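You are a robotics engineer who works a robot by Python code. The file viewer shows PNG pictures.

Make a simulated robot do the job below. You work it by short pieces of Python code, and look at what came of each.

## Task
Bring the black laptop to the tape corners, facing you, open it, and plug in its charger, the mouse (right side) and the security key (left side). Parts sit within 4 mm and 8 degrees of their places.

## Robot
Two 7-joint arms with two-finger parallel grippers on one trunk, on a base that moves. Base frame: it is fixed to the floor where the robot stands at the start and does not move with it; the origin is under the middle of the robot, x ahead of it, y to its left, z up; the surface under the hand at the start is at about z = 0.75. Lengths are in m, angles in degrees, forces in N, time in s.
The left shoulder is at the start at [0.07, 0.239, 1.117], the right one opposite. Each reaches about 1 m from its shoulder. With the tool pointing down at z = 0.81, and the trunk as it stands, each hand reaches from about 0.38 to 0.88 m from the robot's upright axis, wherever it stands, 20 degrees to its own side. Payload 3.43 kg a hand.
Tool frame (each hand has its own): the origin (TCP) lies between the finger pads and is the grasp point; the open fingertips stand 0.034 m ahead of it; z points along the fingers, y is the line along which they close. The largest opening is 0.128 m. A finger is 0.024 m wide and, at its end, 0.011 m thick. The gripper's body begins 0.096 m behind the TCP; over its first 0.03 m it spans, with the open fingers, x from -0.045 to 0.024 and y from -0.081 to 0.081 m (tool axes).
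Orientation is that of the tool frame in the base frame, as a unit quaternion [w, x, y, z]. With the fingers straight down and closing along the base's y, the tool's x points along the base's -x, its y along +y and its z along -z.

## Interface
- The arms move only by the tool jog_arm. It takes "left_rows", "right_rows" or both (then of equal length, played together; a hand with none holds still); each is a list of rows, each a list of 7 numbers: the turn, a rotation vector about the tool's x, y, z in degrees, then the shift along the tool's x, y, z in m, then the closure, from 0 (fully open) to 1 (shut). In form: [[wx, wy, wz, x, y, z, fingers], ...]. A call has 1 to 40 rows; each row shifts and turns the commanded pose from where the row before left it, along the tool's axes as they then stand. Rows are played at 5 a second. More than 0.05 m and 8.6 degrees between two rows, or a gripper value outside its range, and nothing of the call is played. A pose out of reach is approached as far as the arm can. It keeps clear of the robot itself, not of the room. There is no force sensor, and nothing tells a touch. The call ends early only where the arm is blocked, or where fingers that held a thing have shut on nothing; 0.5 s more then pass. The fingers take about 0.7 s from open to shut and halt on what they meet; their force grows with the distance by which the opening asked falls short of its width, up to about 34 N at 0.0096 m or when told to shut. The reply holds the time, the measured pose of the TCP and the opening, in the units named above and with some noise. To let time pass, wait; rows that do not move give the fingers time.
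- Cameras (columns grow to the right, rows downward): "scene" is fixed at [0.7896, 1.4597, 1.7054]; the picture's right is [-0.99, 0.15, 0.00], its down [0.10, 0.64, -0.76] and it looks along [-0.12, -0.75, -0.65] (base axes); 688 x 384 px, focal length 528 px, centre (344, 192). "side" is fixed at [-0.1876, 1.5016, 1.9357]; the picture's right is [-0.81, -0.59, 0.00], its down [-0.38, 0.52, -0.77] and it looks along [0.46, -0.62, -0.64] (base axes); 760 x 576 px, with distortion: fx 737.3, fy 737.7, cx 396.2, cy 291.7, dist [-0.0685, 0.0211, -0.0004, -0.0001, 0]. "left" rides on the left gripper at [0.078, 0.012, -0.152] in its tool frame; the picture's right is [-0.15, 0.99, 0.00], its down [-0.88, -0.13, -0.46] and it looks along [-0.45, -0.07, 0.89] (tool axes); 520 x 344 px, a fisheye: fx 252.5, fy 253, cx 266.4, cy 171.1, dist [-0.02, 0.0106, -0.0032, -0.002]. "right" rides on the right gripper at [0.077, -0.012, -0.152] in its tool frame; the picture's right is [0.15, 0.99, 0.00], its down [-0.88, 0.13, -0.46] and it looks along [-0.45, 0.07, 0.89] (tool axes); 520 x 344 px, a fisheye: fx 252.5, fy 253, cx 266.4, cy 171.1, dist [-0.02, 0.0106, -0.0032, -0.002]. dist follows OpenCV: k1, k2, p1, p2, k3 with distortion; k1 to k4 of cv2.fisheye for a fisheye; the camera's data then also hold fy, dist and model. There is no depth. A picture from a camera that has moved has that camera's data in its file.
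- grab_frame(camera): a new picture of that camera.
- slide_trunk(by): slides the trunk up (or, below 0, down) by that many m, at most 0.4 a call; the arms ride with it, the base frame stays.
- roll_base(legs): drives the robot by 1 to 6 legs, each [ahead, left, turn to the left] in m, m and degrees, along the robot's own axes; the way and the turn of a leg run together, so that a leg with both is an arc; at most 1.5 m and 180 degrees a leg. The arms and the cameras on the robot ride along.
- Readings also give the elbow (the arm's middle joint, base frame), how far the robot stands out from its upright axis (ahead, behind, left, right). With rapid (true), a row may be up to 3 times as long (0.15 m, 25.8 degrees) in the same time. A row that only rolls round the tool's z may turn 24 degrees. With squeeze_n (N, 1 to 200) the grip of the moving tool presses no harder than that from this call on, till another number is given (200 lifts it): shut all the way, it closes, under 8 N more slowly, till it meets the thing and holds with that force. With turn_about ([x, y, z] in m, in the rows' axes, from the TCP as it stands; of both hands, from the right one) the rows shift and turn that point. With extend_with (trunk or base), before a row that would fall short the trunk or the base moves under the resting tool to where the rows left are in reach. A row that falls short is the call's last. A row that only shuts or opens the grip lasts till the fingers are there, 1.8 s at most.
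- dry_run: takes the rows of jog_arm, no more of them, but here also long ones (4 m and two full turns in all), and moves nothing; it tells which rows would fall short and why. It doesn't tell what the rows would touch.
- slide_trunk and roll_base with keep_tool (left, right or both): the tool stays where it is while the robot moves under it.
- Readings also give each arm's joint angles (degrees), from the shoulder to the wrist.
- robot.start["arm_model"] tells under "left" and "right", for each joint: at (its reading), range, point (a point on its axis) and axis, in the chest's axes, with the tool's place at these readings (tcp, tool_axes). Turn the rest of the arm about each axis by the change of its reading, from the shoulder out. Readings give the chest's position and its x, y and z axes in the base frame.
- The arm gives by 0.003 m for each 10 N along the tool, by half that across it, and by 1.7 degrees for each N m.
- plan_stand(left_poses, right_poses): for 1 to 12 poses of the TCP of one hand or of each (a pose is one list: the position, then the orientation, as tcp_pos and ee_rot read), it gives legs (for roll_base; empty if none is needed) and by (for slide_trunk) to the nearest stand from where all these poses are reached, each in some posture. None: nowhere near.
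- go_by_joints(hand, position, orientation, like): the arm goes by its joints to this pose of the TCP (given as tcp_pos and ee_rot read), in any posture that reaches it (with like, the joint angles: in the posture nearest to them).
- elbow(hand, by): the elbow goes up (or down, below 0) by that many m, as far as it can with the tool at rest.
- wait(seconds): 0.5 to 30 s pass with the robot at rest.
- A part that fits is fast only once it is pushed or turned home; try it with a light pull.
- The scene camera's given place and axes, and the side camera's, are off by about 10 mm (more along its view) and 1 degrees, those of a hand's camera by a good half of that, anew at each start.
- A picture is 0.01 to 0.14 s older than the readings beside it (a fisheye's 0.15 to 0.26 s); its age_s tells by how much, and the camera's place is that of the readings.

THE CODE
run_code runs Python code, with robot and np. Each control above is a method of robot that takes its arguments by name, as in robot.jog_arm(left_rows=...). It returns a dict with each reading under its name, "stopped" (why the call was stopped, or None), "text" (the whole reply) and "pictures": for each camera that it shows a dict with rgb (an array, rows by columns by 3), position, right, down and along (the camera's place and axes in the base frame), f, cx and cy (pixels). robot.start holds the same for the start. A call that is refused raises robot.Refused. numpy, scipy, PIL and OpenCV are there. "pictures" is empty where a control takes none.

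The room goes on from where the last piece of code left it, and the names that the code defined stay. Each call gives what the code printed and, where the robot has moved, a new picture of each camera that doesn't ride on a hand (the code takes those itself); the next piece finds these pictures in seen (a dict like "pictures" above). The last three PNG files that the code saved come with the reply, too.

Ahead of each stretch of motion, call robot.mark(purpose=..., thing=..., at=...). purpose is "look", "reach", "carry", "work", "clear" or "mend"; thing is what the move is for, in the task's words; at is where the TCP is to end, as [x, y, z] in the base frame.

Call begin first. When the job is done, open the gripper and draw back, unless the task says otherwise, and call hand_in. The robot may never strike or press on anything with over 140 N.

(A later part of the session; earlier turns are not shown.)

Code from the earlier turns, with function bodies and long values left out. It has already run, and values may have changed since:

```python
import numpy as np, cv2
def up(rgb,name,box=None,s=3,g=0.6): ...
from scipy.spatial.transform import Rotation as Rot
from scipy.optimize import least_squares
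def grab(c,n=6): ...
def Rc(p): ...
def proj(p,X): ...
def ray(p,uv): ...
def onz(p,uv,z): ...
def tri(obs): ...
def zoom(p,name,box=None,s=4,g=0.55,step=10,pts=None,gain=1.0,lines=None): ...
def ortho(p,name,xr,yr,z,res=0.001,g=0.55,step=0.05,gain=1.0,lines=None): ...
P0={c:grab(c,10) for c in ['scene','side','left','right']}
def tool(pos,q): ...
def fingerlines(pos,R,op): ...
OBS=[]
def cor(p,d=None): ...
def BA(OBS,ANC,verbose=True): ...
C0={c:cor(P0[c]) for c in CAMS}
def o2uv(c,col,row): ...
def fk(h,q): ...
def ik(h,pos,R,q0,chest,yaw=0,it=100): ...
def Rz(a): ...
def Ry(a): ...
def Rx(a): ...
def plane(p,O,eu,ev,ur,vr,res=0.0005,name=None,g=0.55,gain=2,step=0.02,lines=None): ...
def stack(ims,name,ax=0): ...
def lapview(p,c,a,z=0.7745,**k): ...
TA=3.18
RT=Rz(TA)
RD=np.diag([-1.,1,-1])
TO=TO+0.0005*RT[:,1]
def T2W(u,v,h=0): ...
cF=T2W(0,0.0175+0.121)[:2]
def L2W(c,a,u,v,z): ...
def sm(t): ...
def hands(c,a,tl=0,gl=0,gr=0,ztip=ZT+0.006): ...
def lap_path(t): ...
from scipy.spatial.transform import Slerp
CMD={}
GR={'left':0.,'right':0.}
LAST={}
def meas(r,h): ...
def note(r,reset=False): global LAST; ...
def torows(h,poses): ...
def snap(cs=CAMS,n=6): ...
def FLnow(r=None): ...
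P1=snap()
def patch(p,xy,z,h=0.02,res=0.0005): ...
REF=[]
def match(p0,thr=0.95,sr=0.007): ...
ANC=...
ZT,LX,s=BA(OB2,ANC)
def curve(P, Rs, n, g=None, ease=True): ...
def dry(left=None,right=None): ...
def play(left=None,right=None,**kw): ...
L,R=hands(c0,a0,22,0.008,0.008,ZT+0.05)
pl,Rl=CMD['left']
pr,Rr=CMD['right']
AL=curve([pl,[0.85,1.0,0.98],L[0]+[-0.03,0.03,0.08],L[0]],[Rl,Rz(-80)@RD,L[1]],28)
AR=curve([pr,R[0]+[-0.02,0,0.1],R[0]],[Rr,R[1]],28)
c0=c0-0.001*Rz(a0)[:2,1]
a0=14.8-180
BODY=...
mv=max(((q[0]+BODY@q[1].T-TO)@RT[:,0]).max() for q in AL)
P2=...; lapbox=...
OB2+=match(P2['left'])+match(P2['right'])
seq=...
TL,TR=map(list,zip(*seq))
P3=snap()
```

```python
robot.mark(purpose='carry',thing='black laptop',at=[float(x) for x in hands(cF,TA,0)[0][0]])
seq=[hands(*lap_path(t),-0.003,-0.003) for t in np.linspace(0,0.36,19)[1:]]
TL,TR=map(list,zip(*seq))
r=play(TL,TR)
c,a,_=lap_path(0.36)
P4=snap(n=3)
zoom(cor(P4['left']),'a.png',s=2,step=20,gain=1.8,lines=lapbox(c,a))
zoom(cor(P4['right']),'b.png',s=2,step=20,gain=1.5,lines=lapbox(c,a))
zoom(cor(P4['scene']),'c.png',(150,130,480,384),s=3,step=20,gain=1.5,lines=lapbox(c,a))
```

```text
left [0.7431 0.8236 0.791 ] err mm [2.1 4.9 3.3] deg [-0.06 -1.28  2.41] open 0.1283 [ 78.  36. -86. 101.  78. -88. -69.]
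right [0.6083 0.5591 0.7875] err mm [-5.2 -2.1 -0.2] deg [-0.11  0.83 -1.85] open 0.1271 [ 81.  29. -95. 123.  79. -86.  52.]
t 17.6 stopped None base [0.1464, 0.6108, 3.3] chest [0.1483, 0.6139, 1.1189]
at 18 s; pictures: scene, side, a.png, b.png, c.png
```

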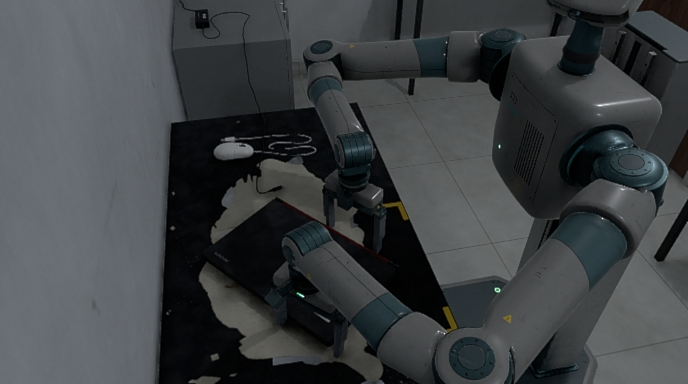

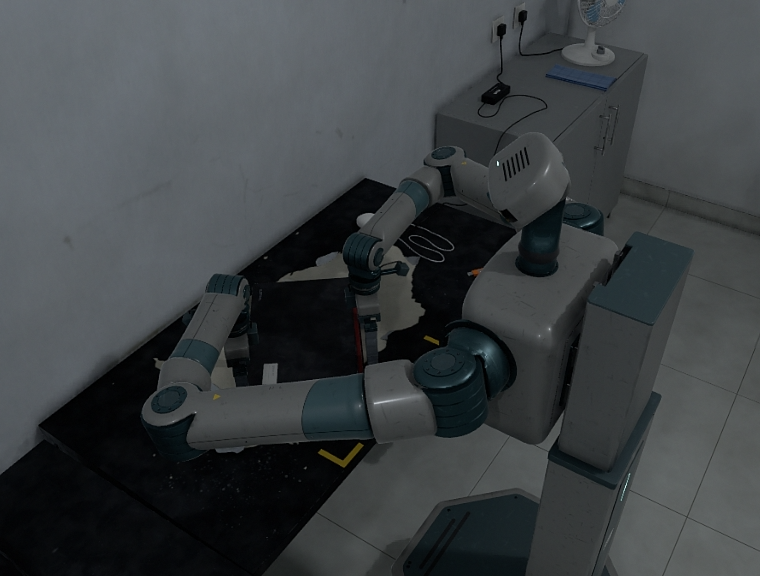

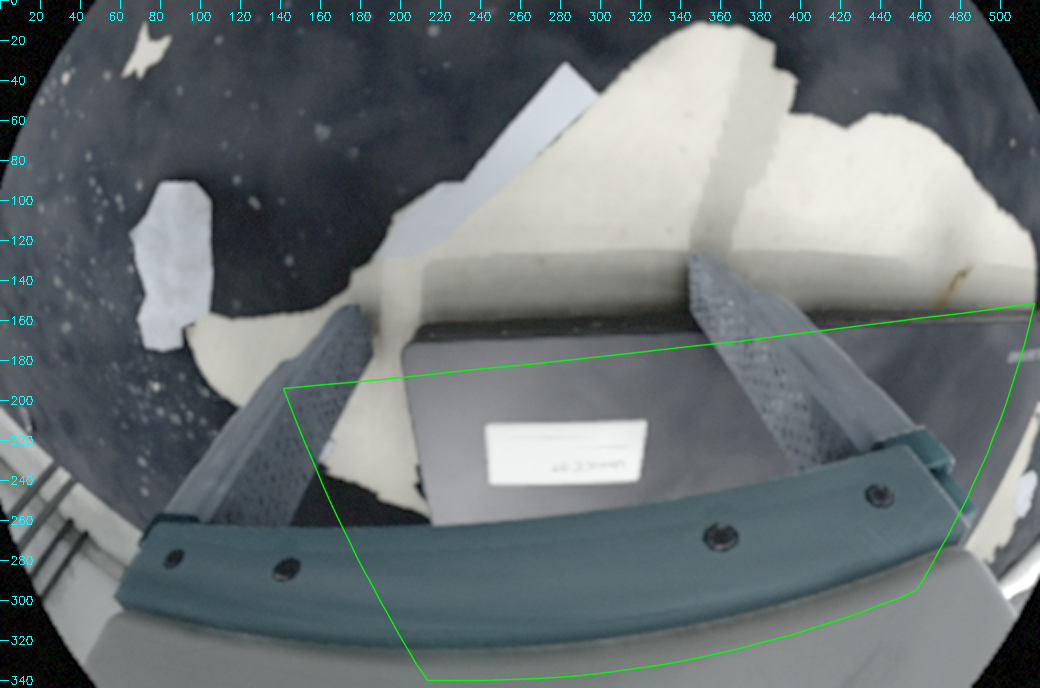

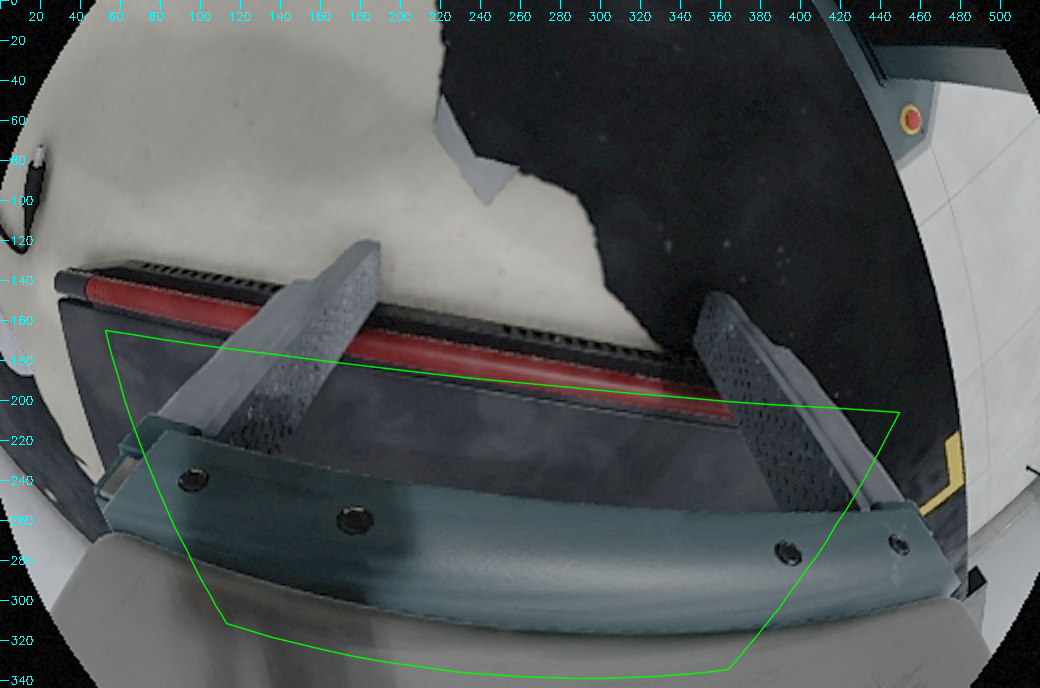

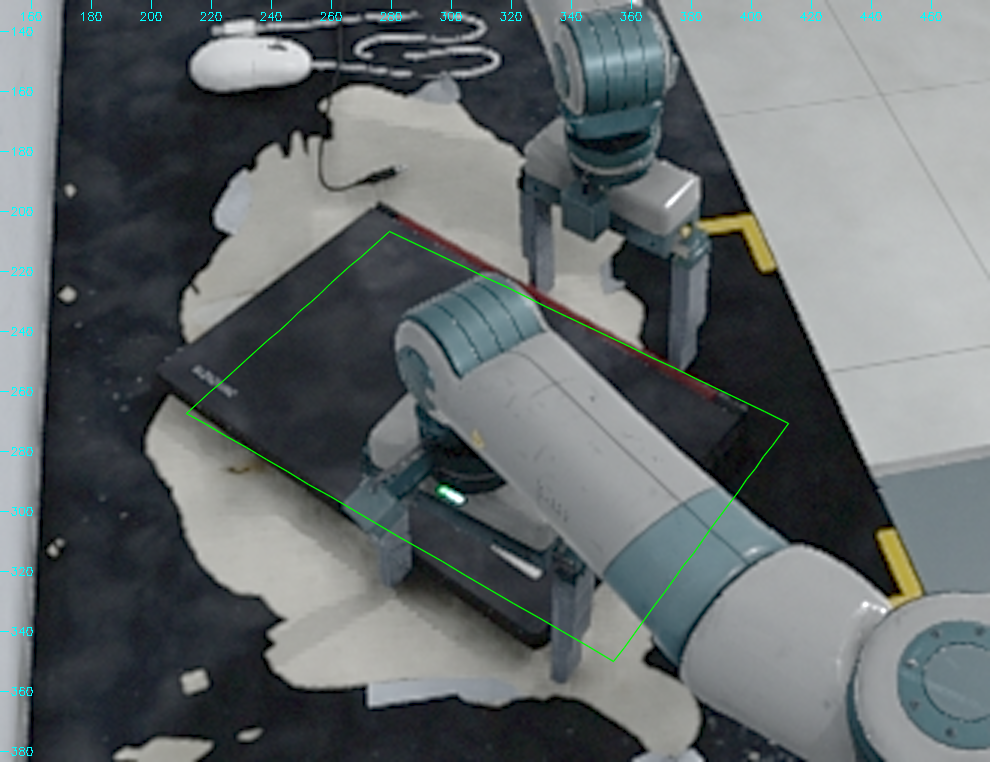

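```python
ZL=0.7752
def fitlap(pairs,c,a):
    def f(x): return np.concatenate([(L2W(x[:2],x[2],uv[0],uv[1],0)-np.r_[X[:2],0])[:2] for uv,X in pairs])
    s=least_squares(f,[c[0],c[1],a]); print('fit',s.x,'res mm',np.round(s.fun*1000,1)); return s.x[:2],s.x[2]
sc=cor(P4['scene']); lf=cor(P4['left']); rt=cor(P4['right'])
c1,a1=fitlap([((-.191,.123),onz(rt,(28.5,148.5),ZL)[0]),((-.191,-.121),onz(sc,(202.3,252),ZL)[0]),((.191,-.121),onz(lf,(200.5,171),ZL)[0])],c,a)
stack([lapview(p,c1,a1,ZL)[1] for p in(lf,rt)],'a.png')
for h in('left','right'):
    p,R=meas(LAST,h)
    for s_ in(-1,1):
        l=Rz(a1).T@(p+R@[-.012,s_*.0695,.02]-np.r_[c1,0]); print(h,'u,v',-l[1],l[0])
zoom(lf,'b.png',(180,130,400,200),s=6,gain=3)
```

```text
fit [   0.7507    0.6309 -137.2448] res mm [-2.8 -0.6  4.4  0.3 -1.6  0.3]
left u,v 0.21377986103507743 -0.10500419393249749
left u,v 0.0758788878811349 -0.12227868190962154
right u,v -0.02469701315110842 0.13806327490141146
right u,v 0.11412081802741289 0.14506362638019737
at 18 s; pictures: a.png, b.png
```

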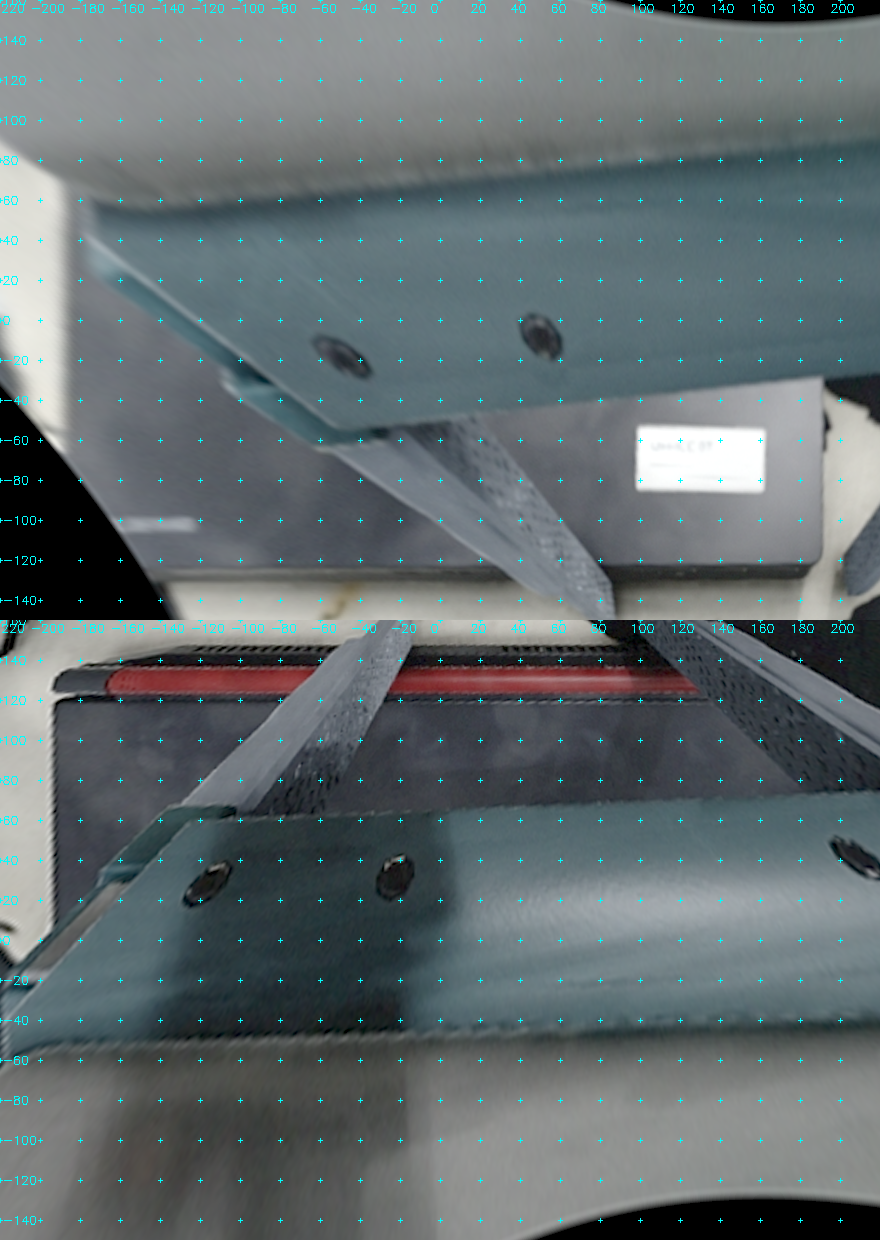

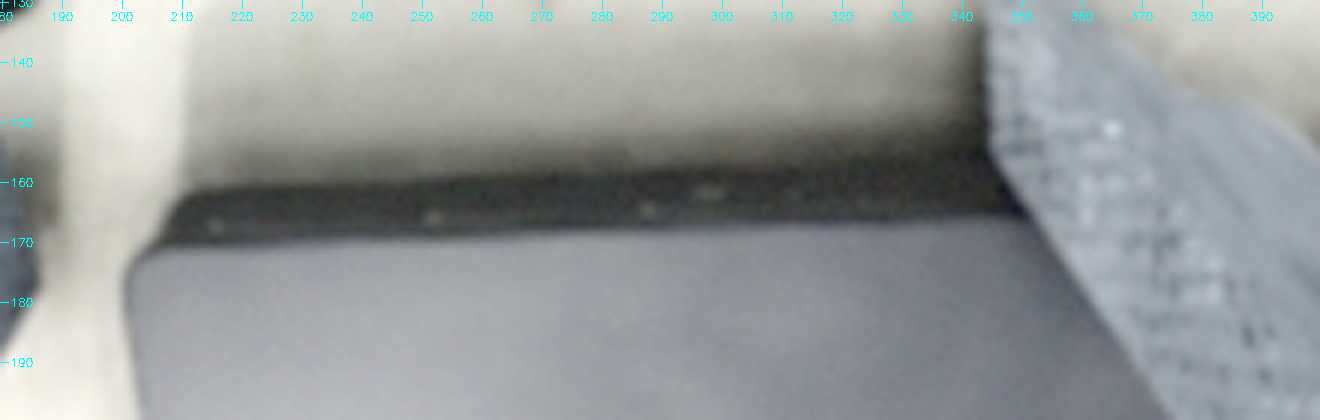

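```python
c1=c1-0.001*Rz(a1)[:2,0]
def H2(c,a,ul,ur,gl,gr,zl=0.004,zr=0.006):
    return (L2W(c,a,ul,-0.121-0.012-gl,ZT+zl+0.034),Rz(a)@RD),(L2W(c,a,ur,0.139+0.012+gr,ZT+zr+0.034),Rz(a+180)@RD)
seq=[H2(c1,a1+2,0.143,0.044,0.002,0.004),H2(c1,a1,0.138,0.035,0.009,0.006),H2(c1,a1,0.118,0.018,0.009,0.006),H2(c1,a1,0.09,-0.002,0.008,0.006),H2(c1,a1,0.065,-0.02,0.006,0.005),H2(c1,a1,0.052,-0.029,0.003,0.003),H2(c1,a1,0.05,-0.03,-0.002,-0.002),H2(c1,a1,0.05,-0.03,-0.0055,-0.0055)]
TL,TR=map(list,zip(*seq))
robot.mark(purpose='mend',thing='black laptop',at=[float(x) for x in TL[-1][0]])
r=play(TL,TR)
robot.mark(purpose='carry',thing='black laptop',at=[float(x) for x in H2(cF,TA,0.05,-0.03,0,0)[0][0]])
c2=T2W(0.0,0.29)[:2]; a2=-55
seq=[H2(c1+(c2-c1)*sm(t),a1+(a2-a1)*(0.4*t+0.6*sm(t)),0.05,-0.03,-0.0055,-0.0055) for t in np.linspace(0,1,23)[1:]]
TL,TR=map(list,zip(*seq))
if not r['stopped']: r=play(TL,TR)
P5=snap(n=4)
stack([lapview(cor(P5[k]),c2,a2,ZL)[1] for k in('left','right')],'a.png')
stack([lapview(cor(P5[k]),c2,a2,ZL)[1] for k in('scene','side')],'b.png')
```

```text
left [0.8121 0.7626 0.7872] err mm [1.  7.7 1.4] deg [ 0.7  -0.22  0.06] open 0.1283 [ 79.  23. -86.  82.  79. -89. -82.]
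right [0.6601 0.5064 0.7885] err mm [-4.9 -4.4  0.7] deg [0.   0.62 0.06] open 0.1279 [ 81.  36. -94. 118.  80. -85.  43.]
t 19.6 stopped None base [0.1465, 0.6109, 3.3] chest [0.1492, 0.6152, 1.1197]
left [0.6162 0.7419 0.7853] err mm [-4.2  3.3 -0.5] deg [ 0.77  0.24 -2.23] open 0.1283 [ 70.  31. -82. 121.  74. -97.  28.]
right [0.8474 0.5547 0.7876] err mm [ 4.8 -6.2 -0.2] deg [-0.62 -0.45 -2.23] open 0.128 [ 84.  20. -95.  76.  86. -82. -63.]
t 24.5 stopped None base [0.1465, 0.6108, 3.3] chest [0.1489, 0.6125, 1.1209]
at 25 s; pictures: scene, side, a.png, b.png
```

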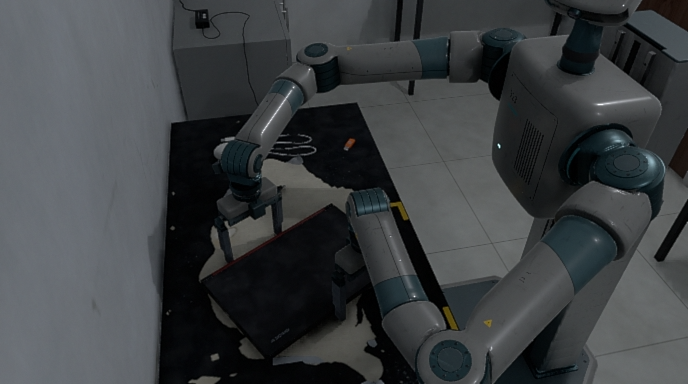

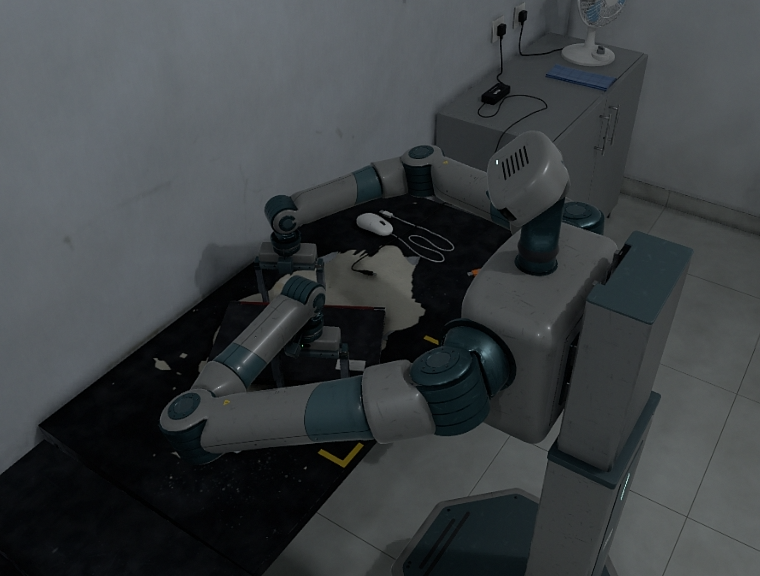

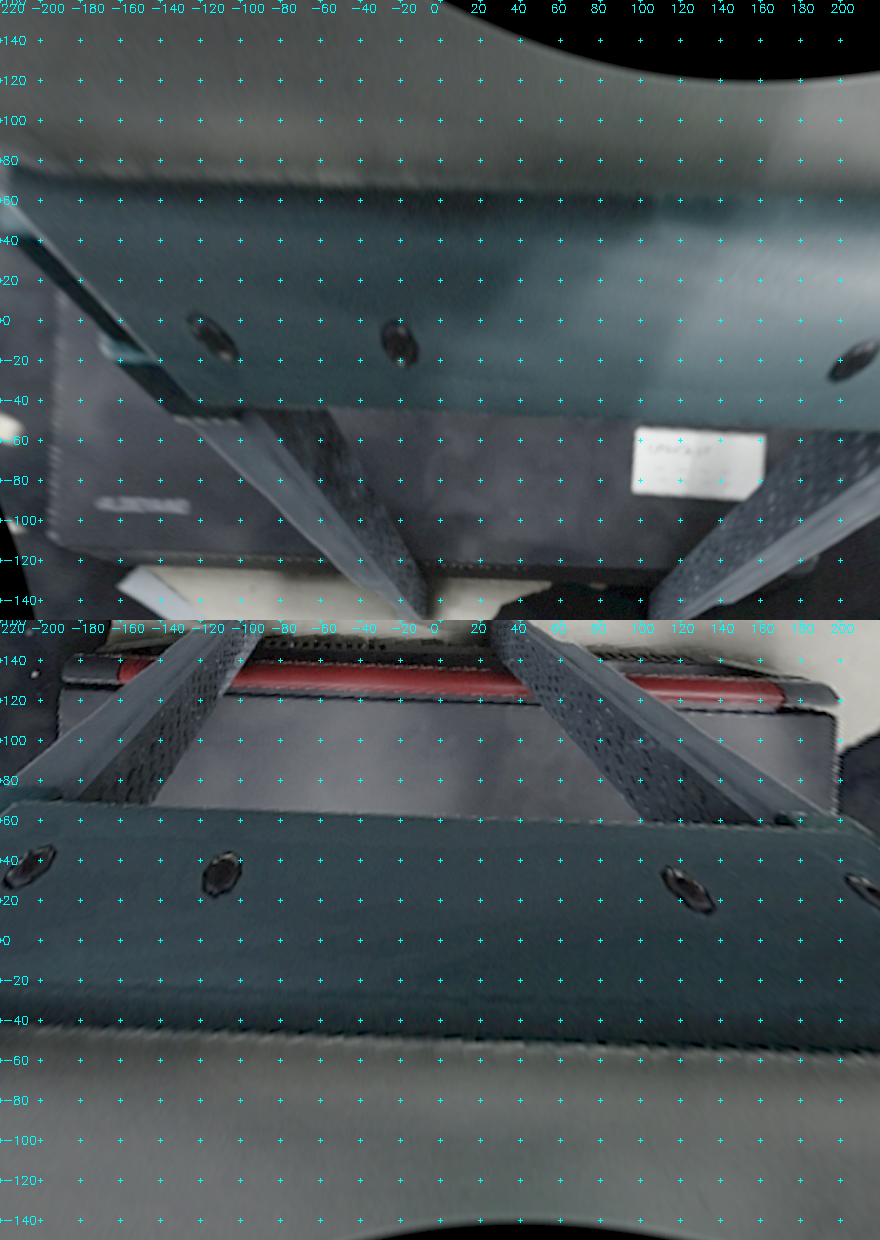

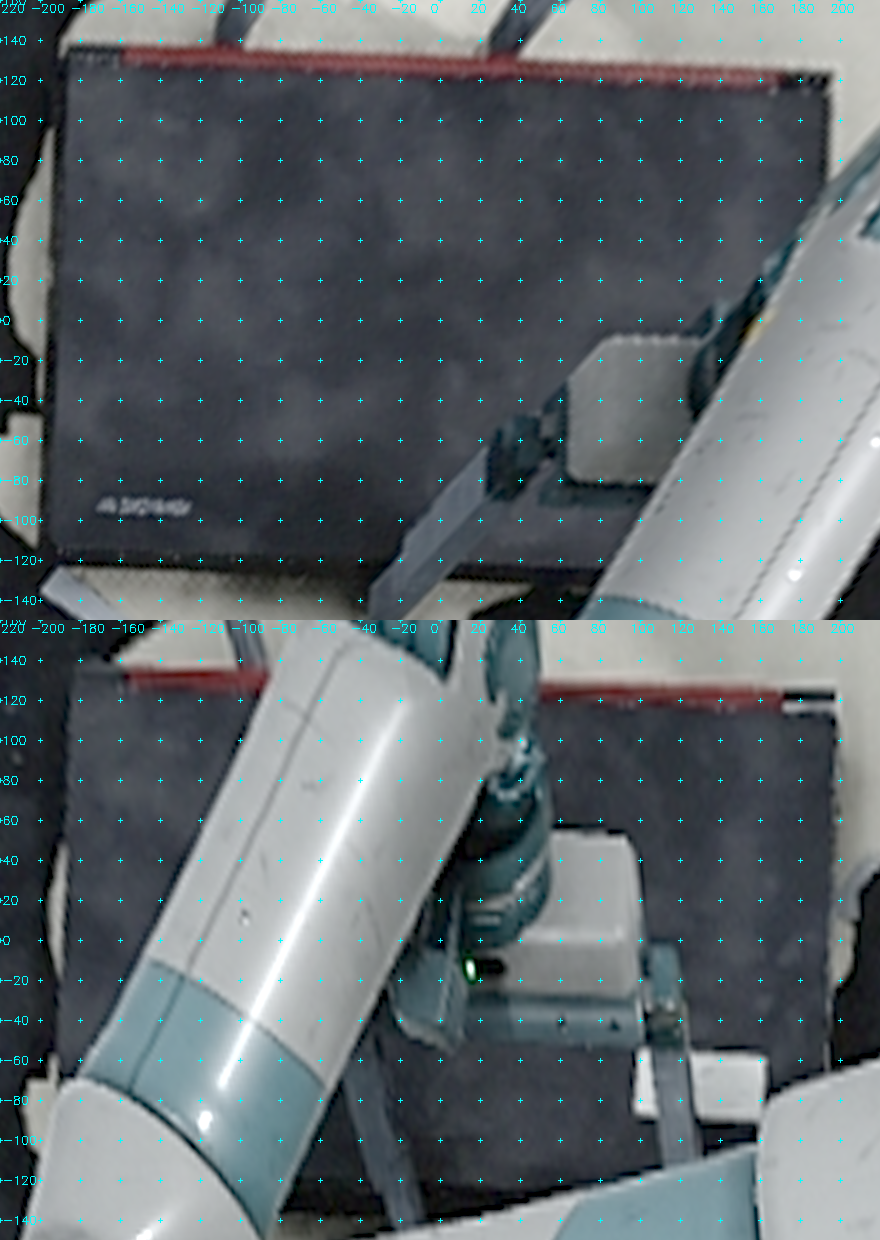

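```python
c3=T2W(-0.001,0.1385+0.022)[:2]; a3=TA+0.3
seq=[H2(c2+(c3-c2)*sm((t-0.15)/0.85),a2+(a3-a2)*sm(t/0.7),0.05,-0.03,-0.0055,-0.0055) for t in np.linspace(0,1,25)[1:]]
TL,TR=map(list,zip(*seq))
r=play(TL,TR)
P6=snap(n=8)
tape=lambda c,a:[[( -(Rz(a).T@(T2W(s*u,v)-np.r_[c,0]))[1],(Rz(a).T@(T2W(s*u,v)-np.r_[c,0]))[0]) for u,v in[(.1935,.07),(.1935,.0155),(.139,.0155)]] for s in(-1,1)]
stack([lapview(cor(P6[k]),c3,TA,ZL)[1] for k in('left','right')],'a.png')
stack([lapview(cor(P6[k]),c3,TA,ZL)[1] for k in('scene','side')],'b.png')
zoom(cor(P6['left']),'c.png',s=3,step=20,gain=2.5,lines=[[T2W(s*u,v) for u,v in[(.1935,.07),(.1935,.0155),(.139,.0155)]] for s in(-1,1)])
```

```text
left [0.4785 0.6007 0.7853] err mm [-2.4  1.6 -0.5] deg [-0.    0.11  0.19] open 0.1283 [ 73.   8. -93. 131.  73. -97. 123.]
right [0.755  0.6936 0.7913] err mm [ 6.4 -1.9  3.5] deg [ 0.39 -1.48  0.42] open 0.1279 [  85.    9.  -97.   85.   84.  -81. -104.]
t 29.7 stopped None base [0.1464, 0.6108, 3.3] chest [0.15, 0.6144, 1.1205]
at 30 s; pictures: scene, side, a.png, b.png, c.png
```

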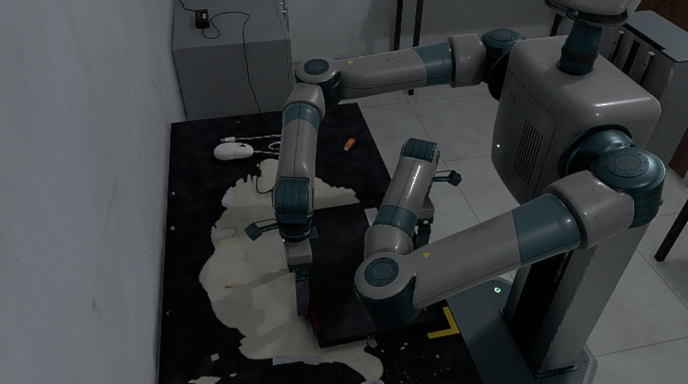

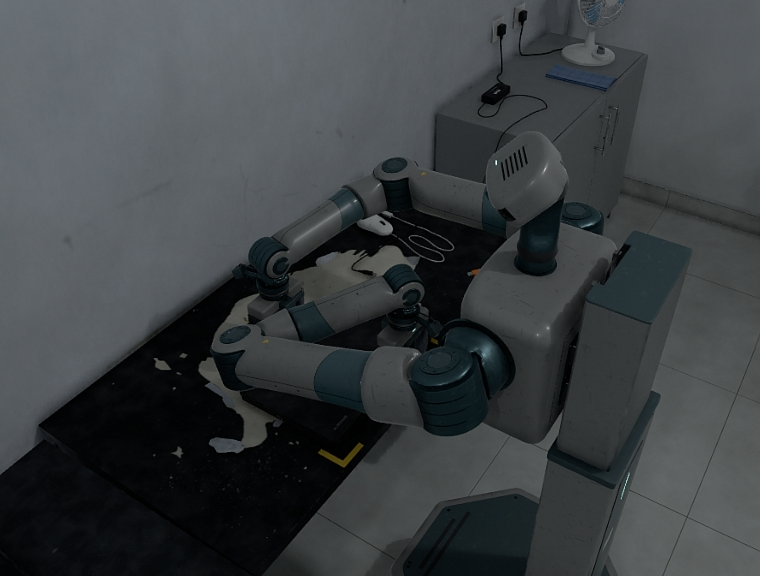

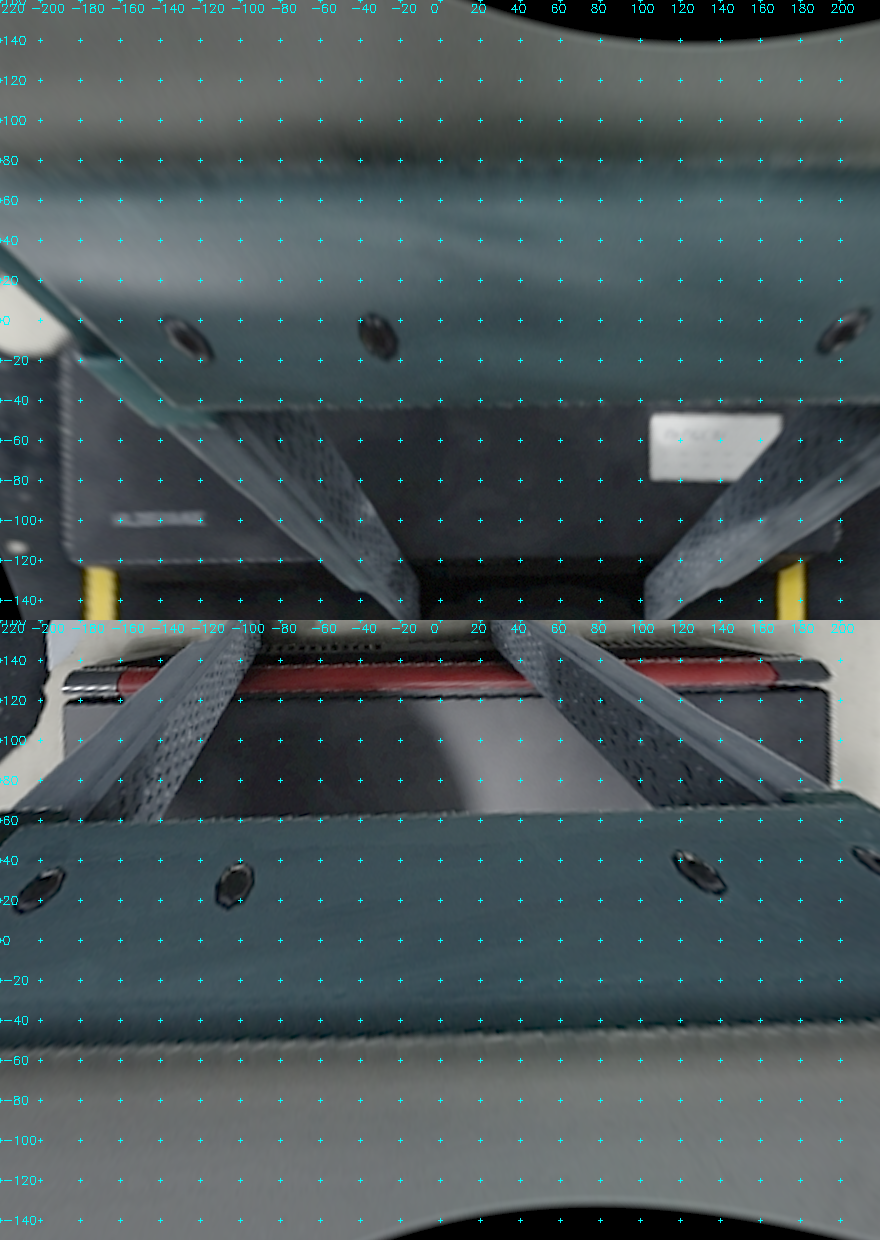

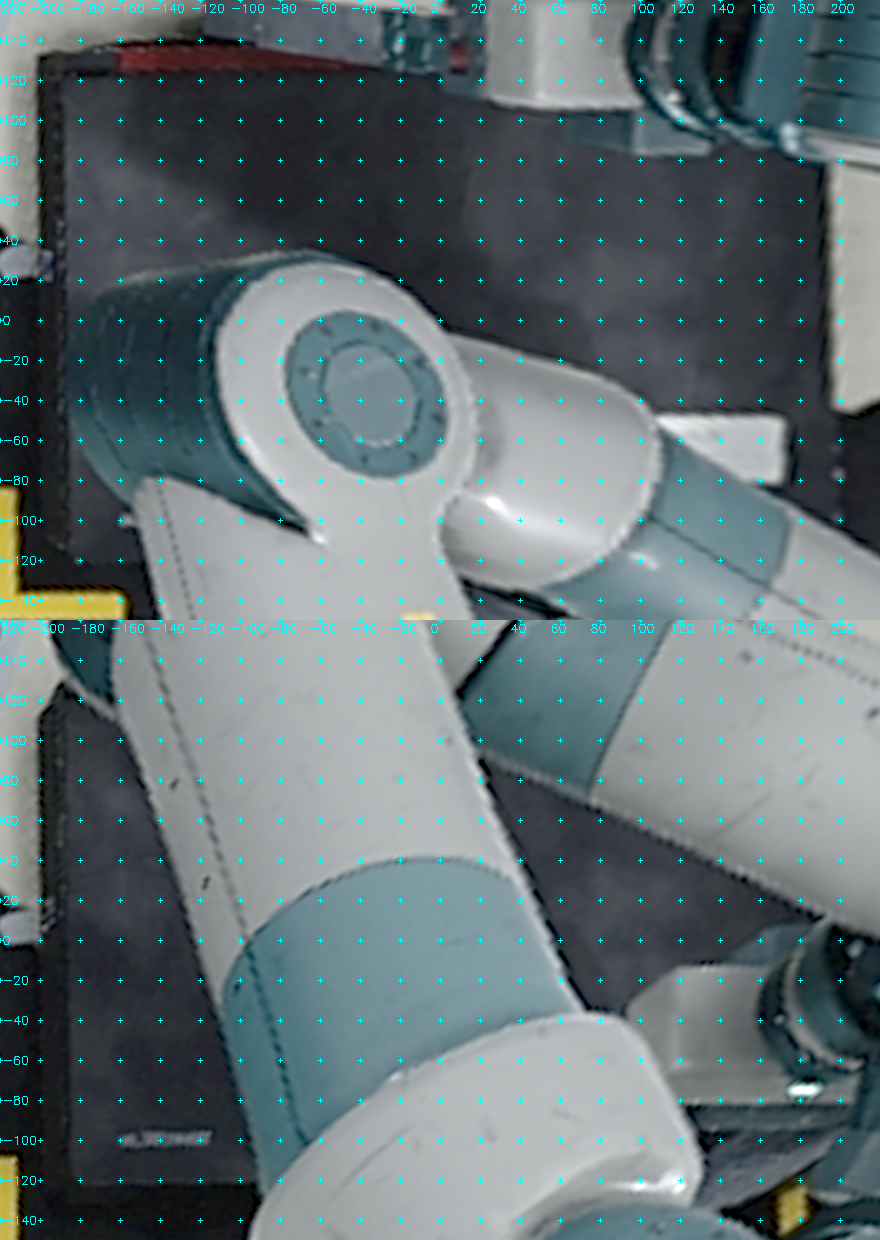

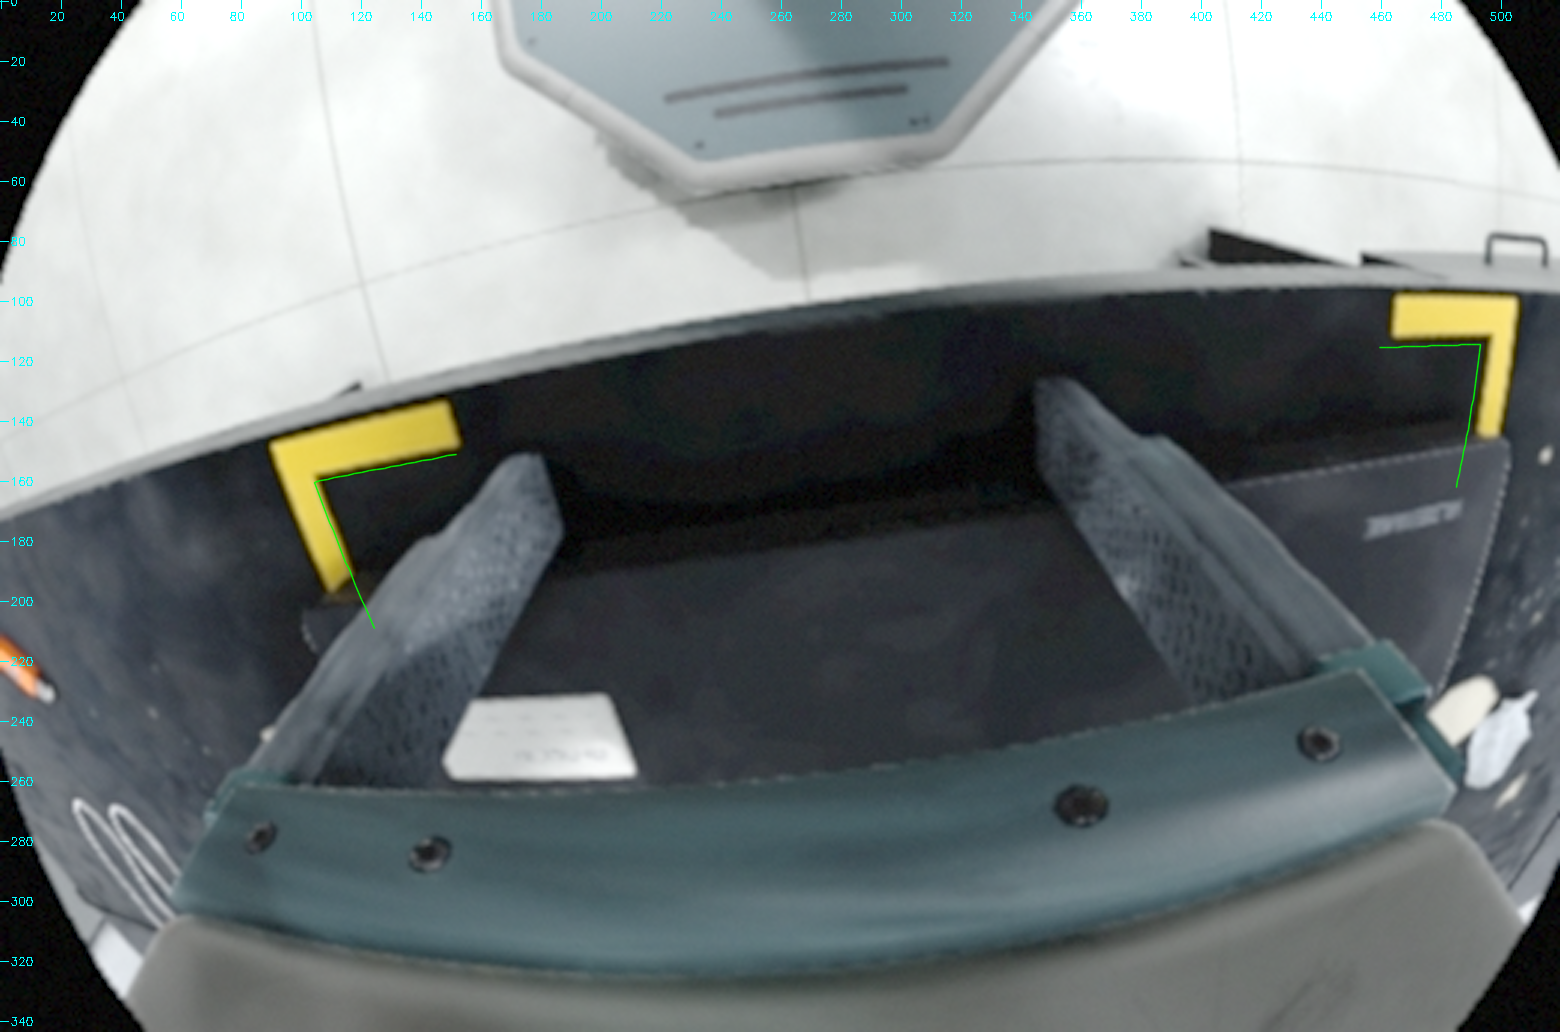

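```python
for i in range(3):
    p=robot.grab_frame(camera='left')['pictures']['left']; print(p['position'],p['along'])
sd=cor(P0['side'])
for s_ in(-1,1):
    for u,v in[(.197,.015),(.143,.015)]:
        xy=T2W(s_*u,v)[:2]; REF.append((xy,patch(sd,xy,ZT,0.016)))
OB2=[(a,b,c,1.2) for a,b,c,d in OBS]
for p in list(P0.values())+[PP[h] for PP in(P1,P2,P4,P5,P6) for h in('left','right')]: OB2+=match(p,sr=0.009)
ZT,LX,s=BA(OB2,ANC)
for PP in (P0,P1,P2,P4,P5,P6):
    for h in('left','right'):
        o=[a for a in OB2 if a[0] is PP[h]]
        if o:
            d=np.array([onz(cor(PP[h]),a[2],ZT)[0,:2]-LX[a[1]] for a in o])*1000; print(h,len(o),d.mean(0),d.std(0))
stack([plane(cor(p),TO,-RT[:,1],RT[:,0],(-0.23,0.23),(-0.015,0.08),res=0.0003,step=.02,gain=1.3)[1] for p in(P0['scene'],P0['side'],P6['left'])],'b.png')
stack([lapview(cor(P6[k]),c3,TA,ZL)[1] for k in('left','right')],'a.png')
```

```text
[0.3997 0.6074 0.939 ] [ 0.4542 -0.0373 -0.8901]
[0.3997 0.6074 0.939 ] [ 0.4542 -0.0373 -0.8901]
[0.3997 0.6074 0.939 ] [ 0.4542 -0.0373 -0.8901]
scene 28 mean off mm [-0.9168  0.6042] sd [1.0858 1.0474]
side 40 mean off mm [-0.987   0.6602] sd [0.71   0.7507]
left 11 mean off mm [-0.4646  0.181 ] sd [0.5242 0.6194]
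right 19 mean off mm [-0.8181  0.3244] sd [0.5508 1.1127]
left 14 mean off mm [-1.2631  0.843 ] sd [1.1302 1.0841]
right 21 mean off mm [-1.0806  0.8048] sd [0.9726 1.1694]
right 16 mean off mm [ 1.4647 -0.2337] sd [1.8084 3.1226]
left 5 mean off mm [-1.7311  0.3654] sd [0.9178 1.7235]
right 3 mean off mm [0.9792 2.5768] sd [0.4565 0.6681]
left 2 mean off mm [-0.0276  2.0319] sd [0.0921 0.3999]
right 3 mean off mm [-3.6955  1.7688] sd [0.6817 0.2426]
left 4 mean off mm [-1.6827  3.9664] sd [1.5063 2.4242]
right 4 mean off mm [-7.0355  4.3101] sd [1.0653 1.1464]
scene [-0.4313  0.5908 -0.3151] [0.0063 0.0049 0.0237]
side [ 0.127  -0.2522 -0.2822] [-0.0097  0.0014 -0.0095]
left [0.6629 0.2568 0.2027] [0.0016 0.0007 0.0092]
right [-0.8872 -0.1838 -0.4357] [-0.0036  0.0002  0.0076]
z 0.7488762204702971 +- 0.0006192566656440224 rms 0.758820117697747 max 4.389016230235312
left 23 [ 0.1078 -0.1196] [0.6872 1.7077]
right 27 [-0.1546 -0.1889] [0.5469 1.0582]
left 14 [-0.1476  0.3328] [0.8512 1.0546]
right 21 [-0.299   1.1329] [0.4956 1.025 ]
right 16 [ 0.8327 -1.2059] [1.0055 1.177 ]
left 5 [0.1581 0.1453] [0.6316 0.7276]
right 3 [0.022  0.1667] [0.2259 0.2676]
left 2 [ 1.0262 -0.3395] [0.5027 0.4157]
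right 3 [ 0.1246 -0.1021] [1.1613 0.2699]
left 4 [-0.4847  1.977 ] [0.5251 1.0098]
right 4 [-1.1904  0.5522] [1.0304 0.242 ]
at 30 s; pictures: b.png, a.png
```

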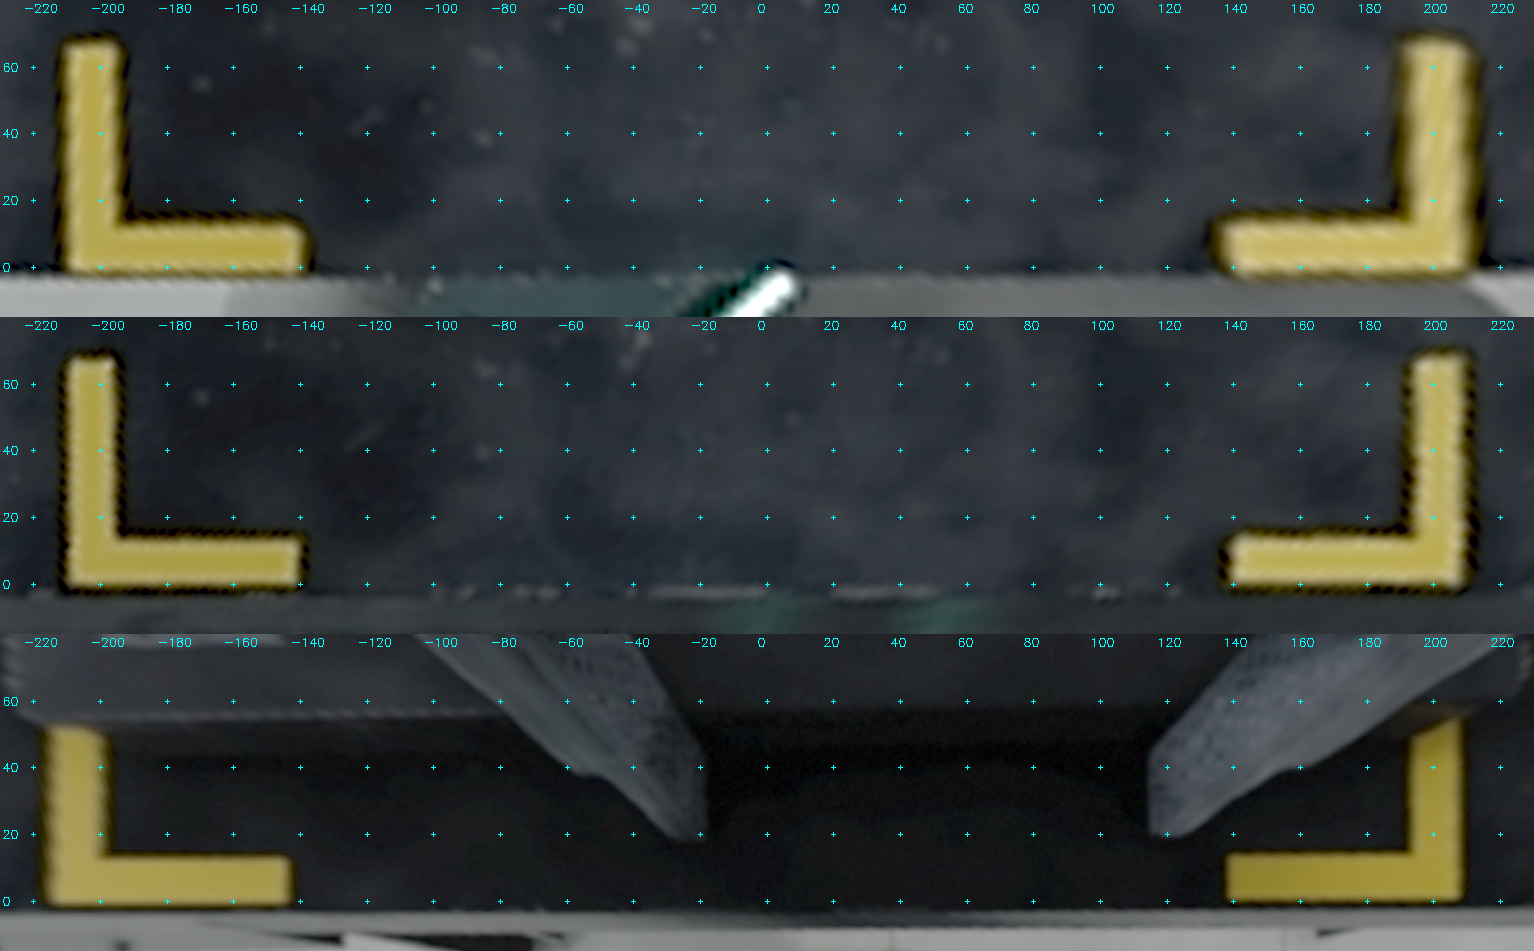

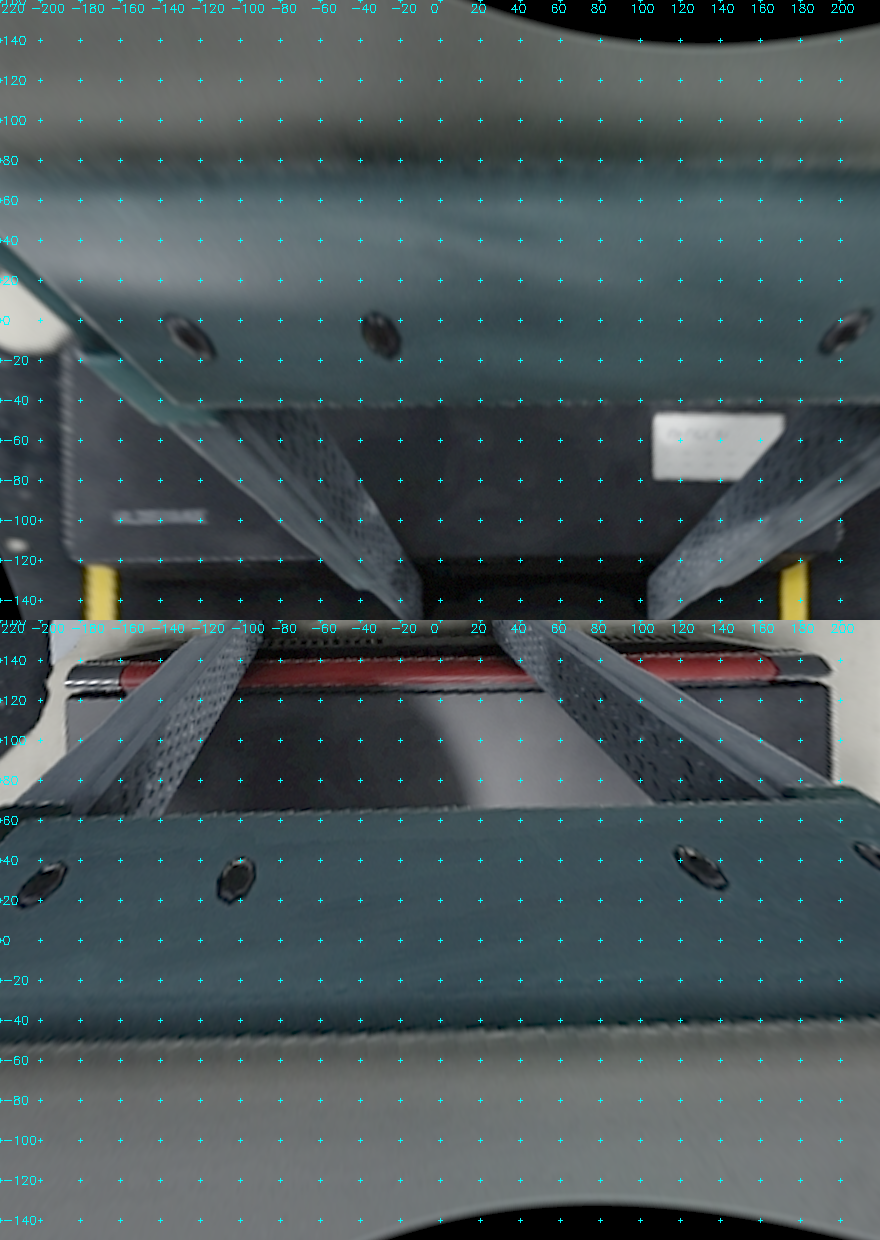

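```python
TO=TO-0.0015*RT[:,0]; TO[2]=ZT   # tape inner edge at v=0.0155
c4=c3+(0.0075*RT[:,1]-0.026*RT[:,0])[:2]; a4=a3-0.6
seq=[H2(c3+(c4-c3)*sm(t),a3+(a4-a3)*sm(t),0.05,-0.03,-0.0055,-0.0055,0.0035,0.005) for t in np.linspace(0,1,8)[1:]]
TL,TR=map(list,zip(*seq))
r=play(TL,TR)
P7=snap(n=12)
cF=T2W(0,0.0175+0.121)[:2]
stack([lapview(cor(P7[k]),cF,TA,ZL)[1] for k in('left','right')],'a.png')
stack([lapview(cor(P7[k]),cF,TA,ZL)[1] for k in('scene','side')],'b.png')
stack([plane(cor(p),TO,-RT[:,1],RT[:,0],(-0.23,0.23),(-0.015,0.08),res=0.0003,step=.02,gain=3)[1] for p in(P7['scene'],P7['side'],P7['left'])],'c.png')
```

```text
left [0.4504 0.6079 0.7867] err mm [-3.6  1.5  0.3] deg [0.11 0.23 0.33] open 0.1283 [ 72.   7. -94. 135.  73. -98. 127.]
right [0.7296 0.6986 0.7919] err mm [ 7.  -1.4  4. ] deg [-0.08 -1.49  1.82] open 0.128 [  85.    9.  -98.   90.   84.  -82. -100.]
t 31.6 stopped None base [0.1464, 0.6108, 3.3] chest [0.1499, 0.614, 1.1205]
at 32 s; pictures: scene, side, a.png, b.png, c.png
```

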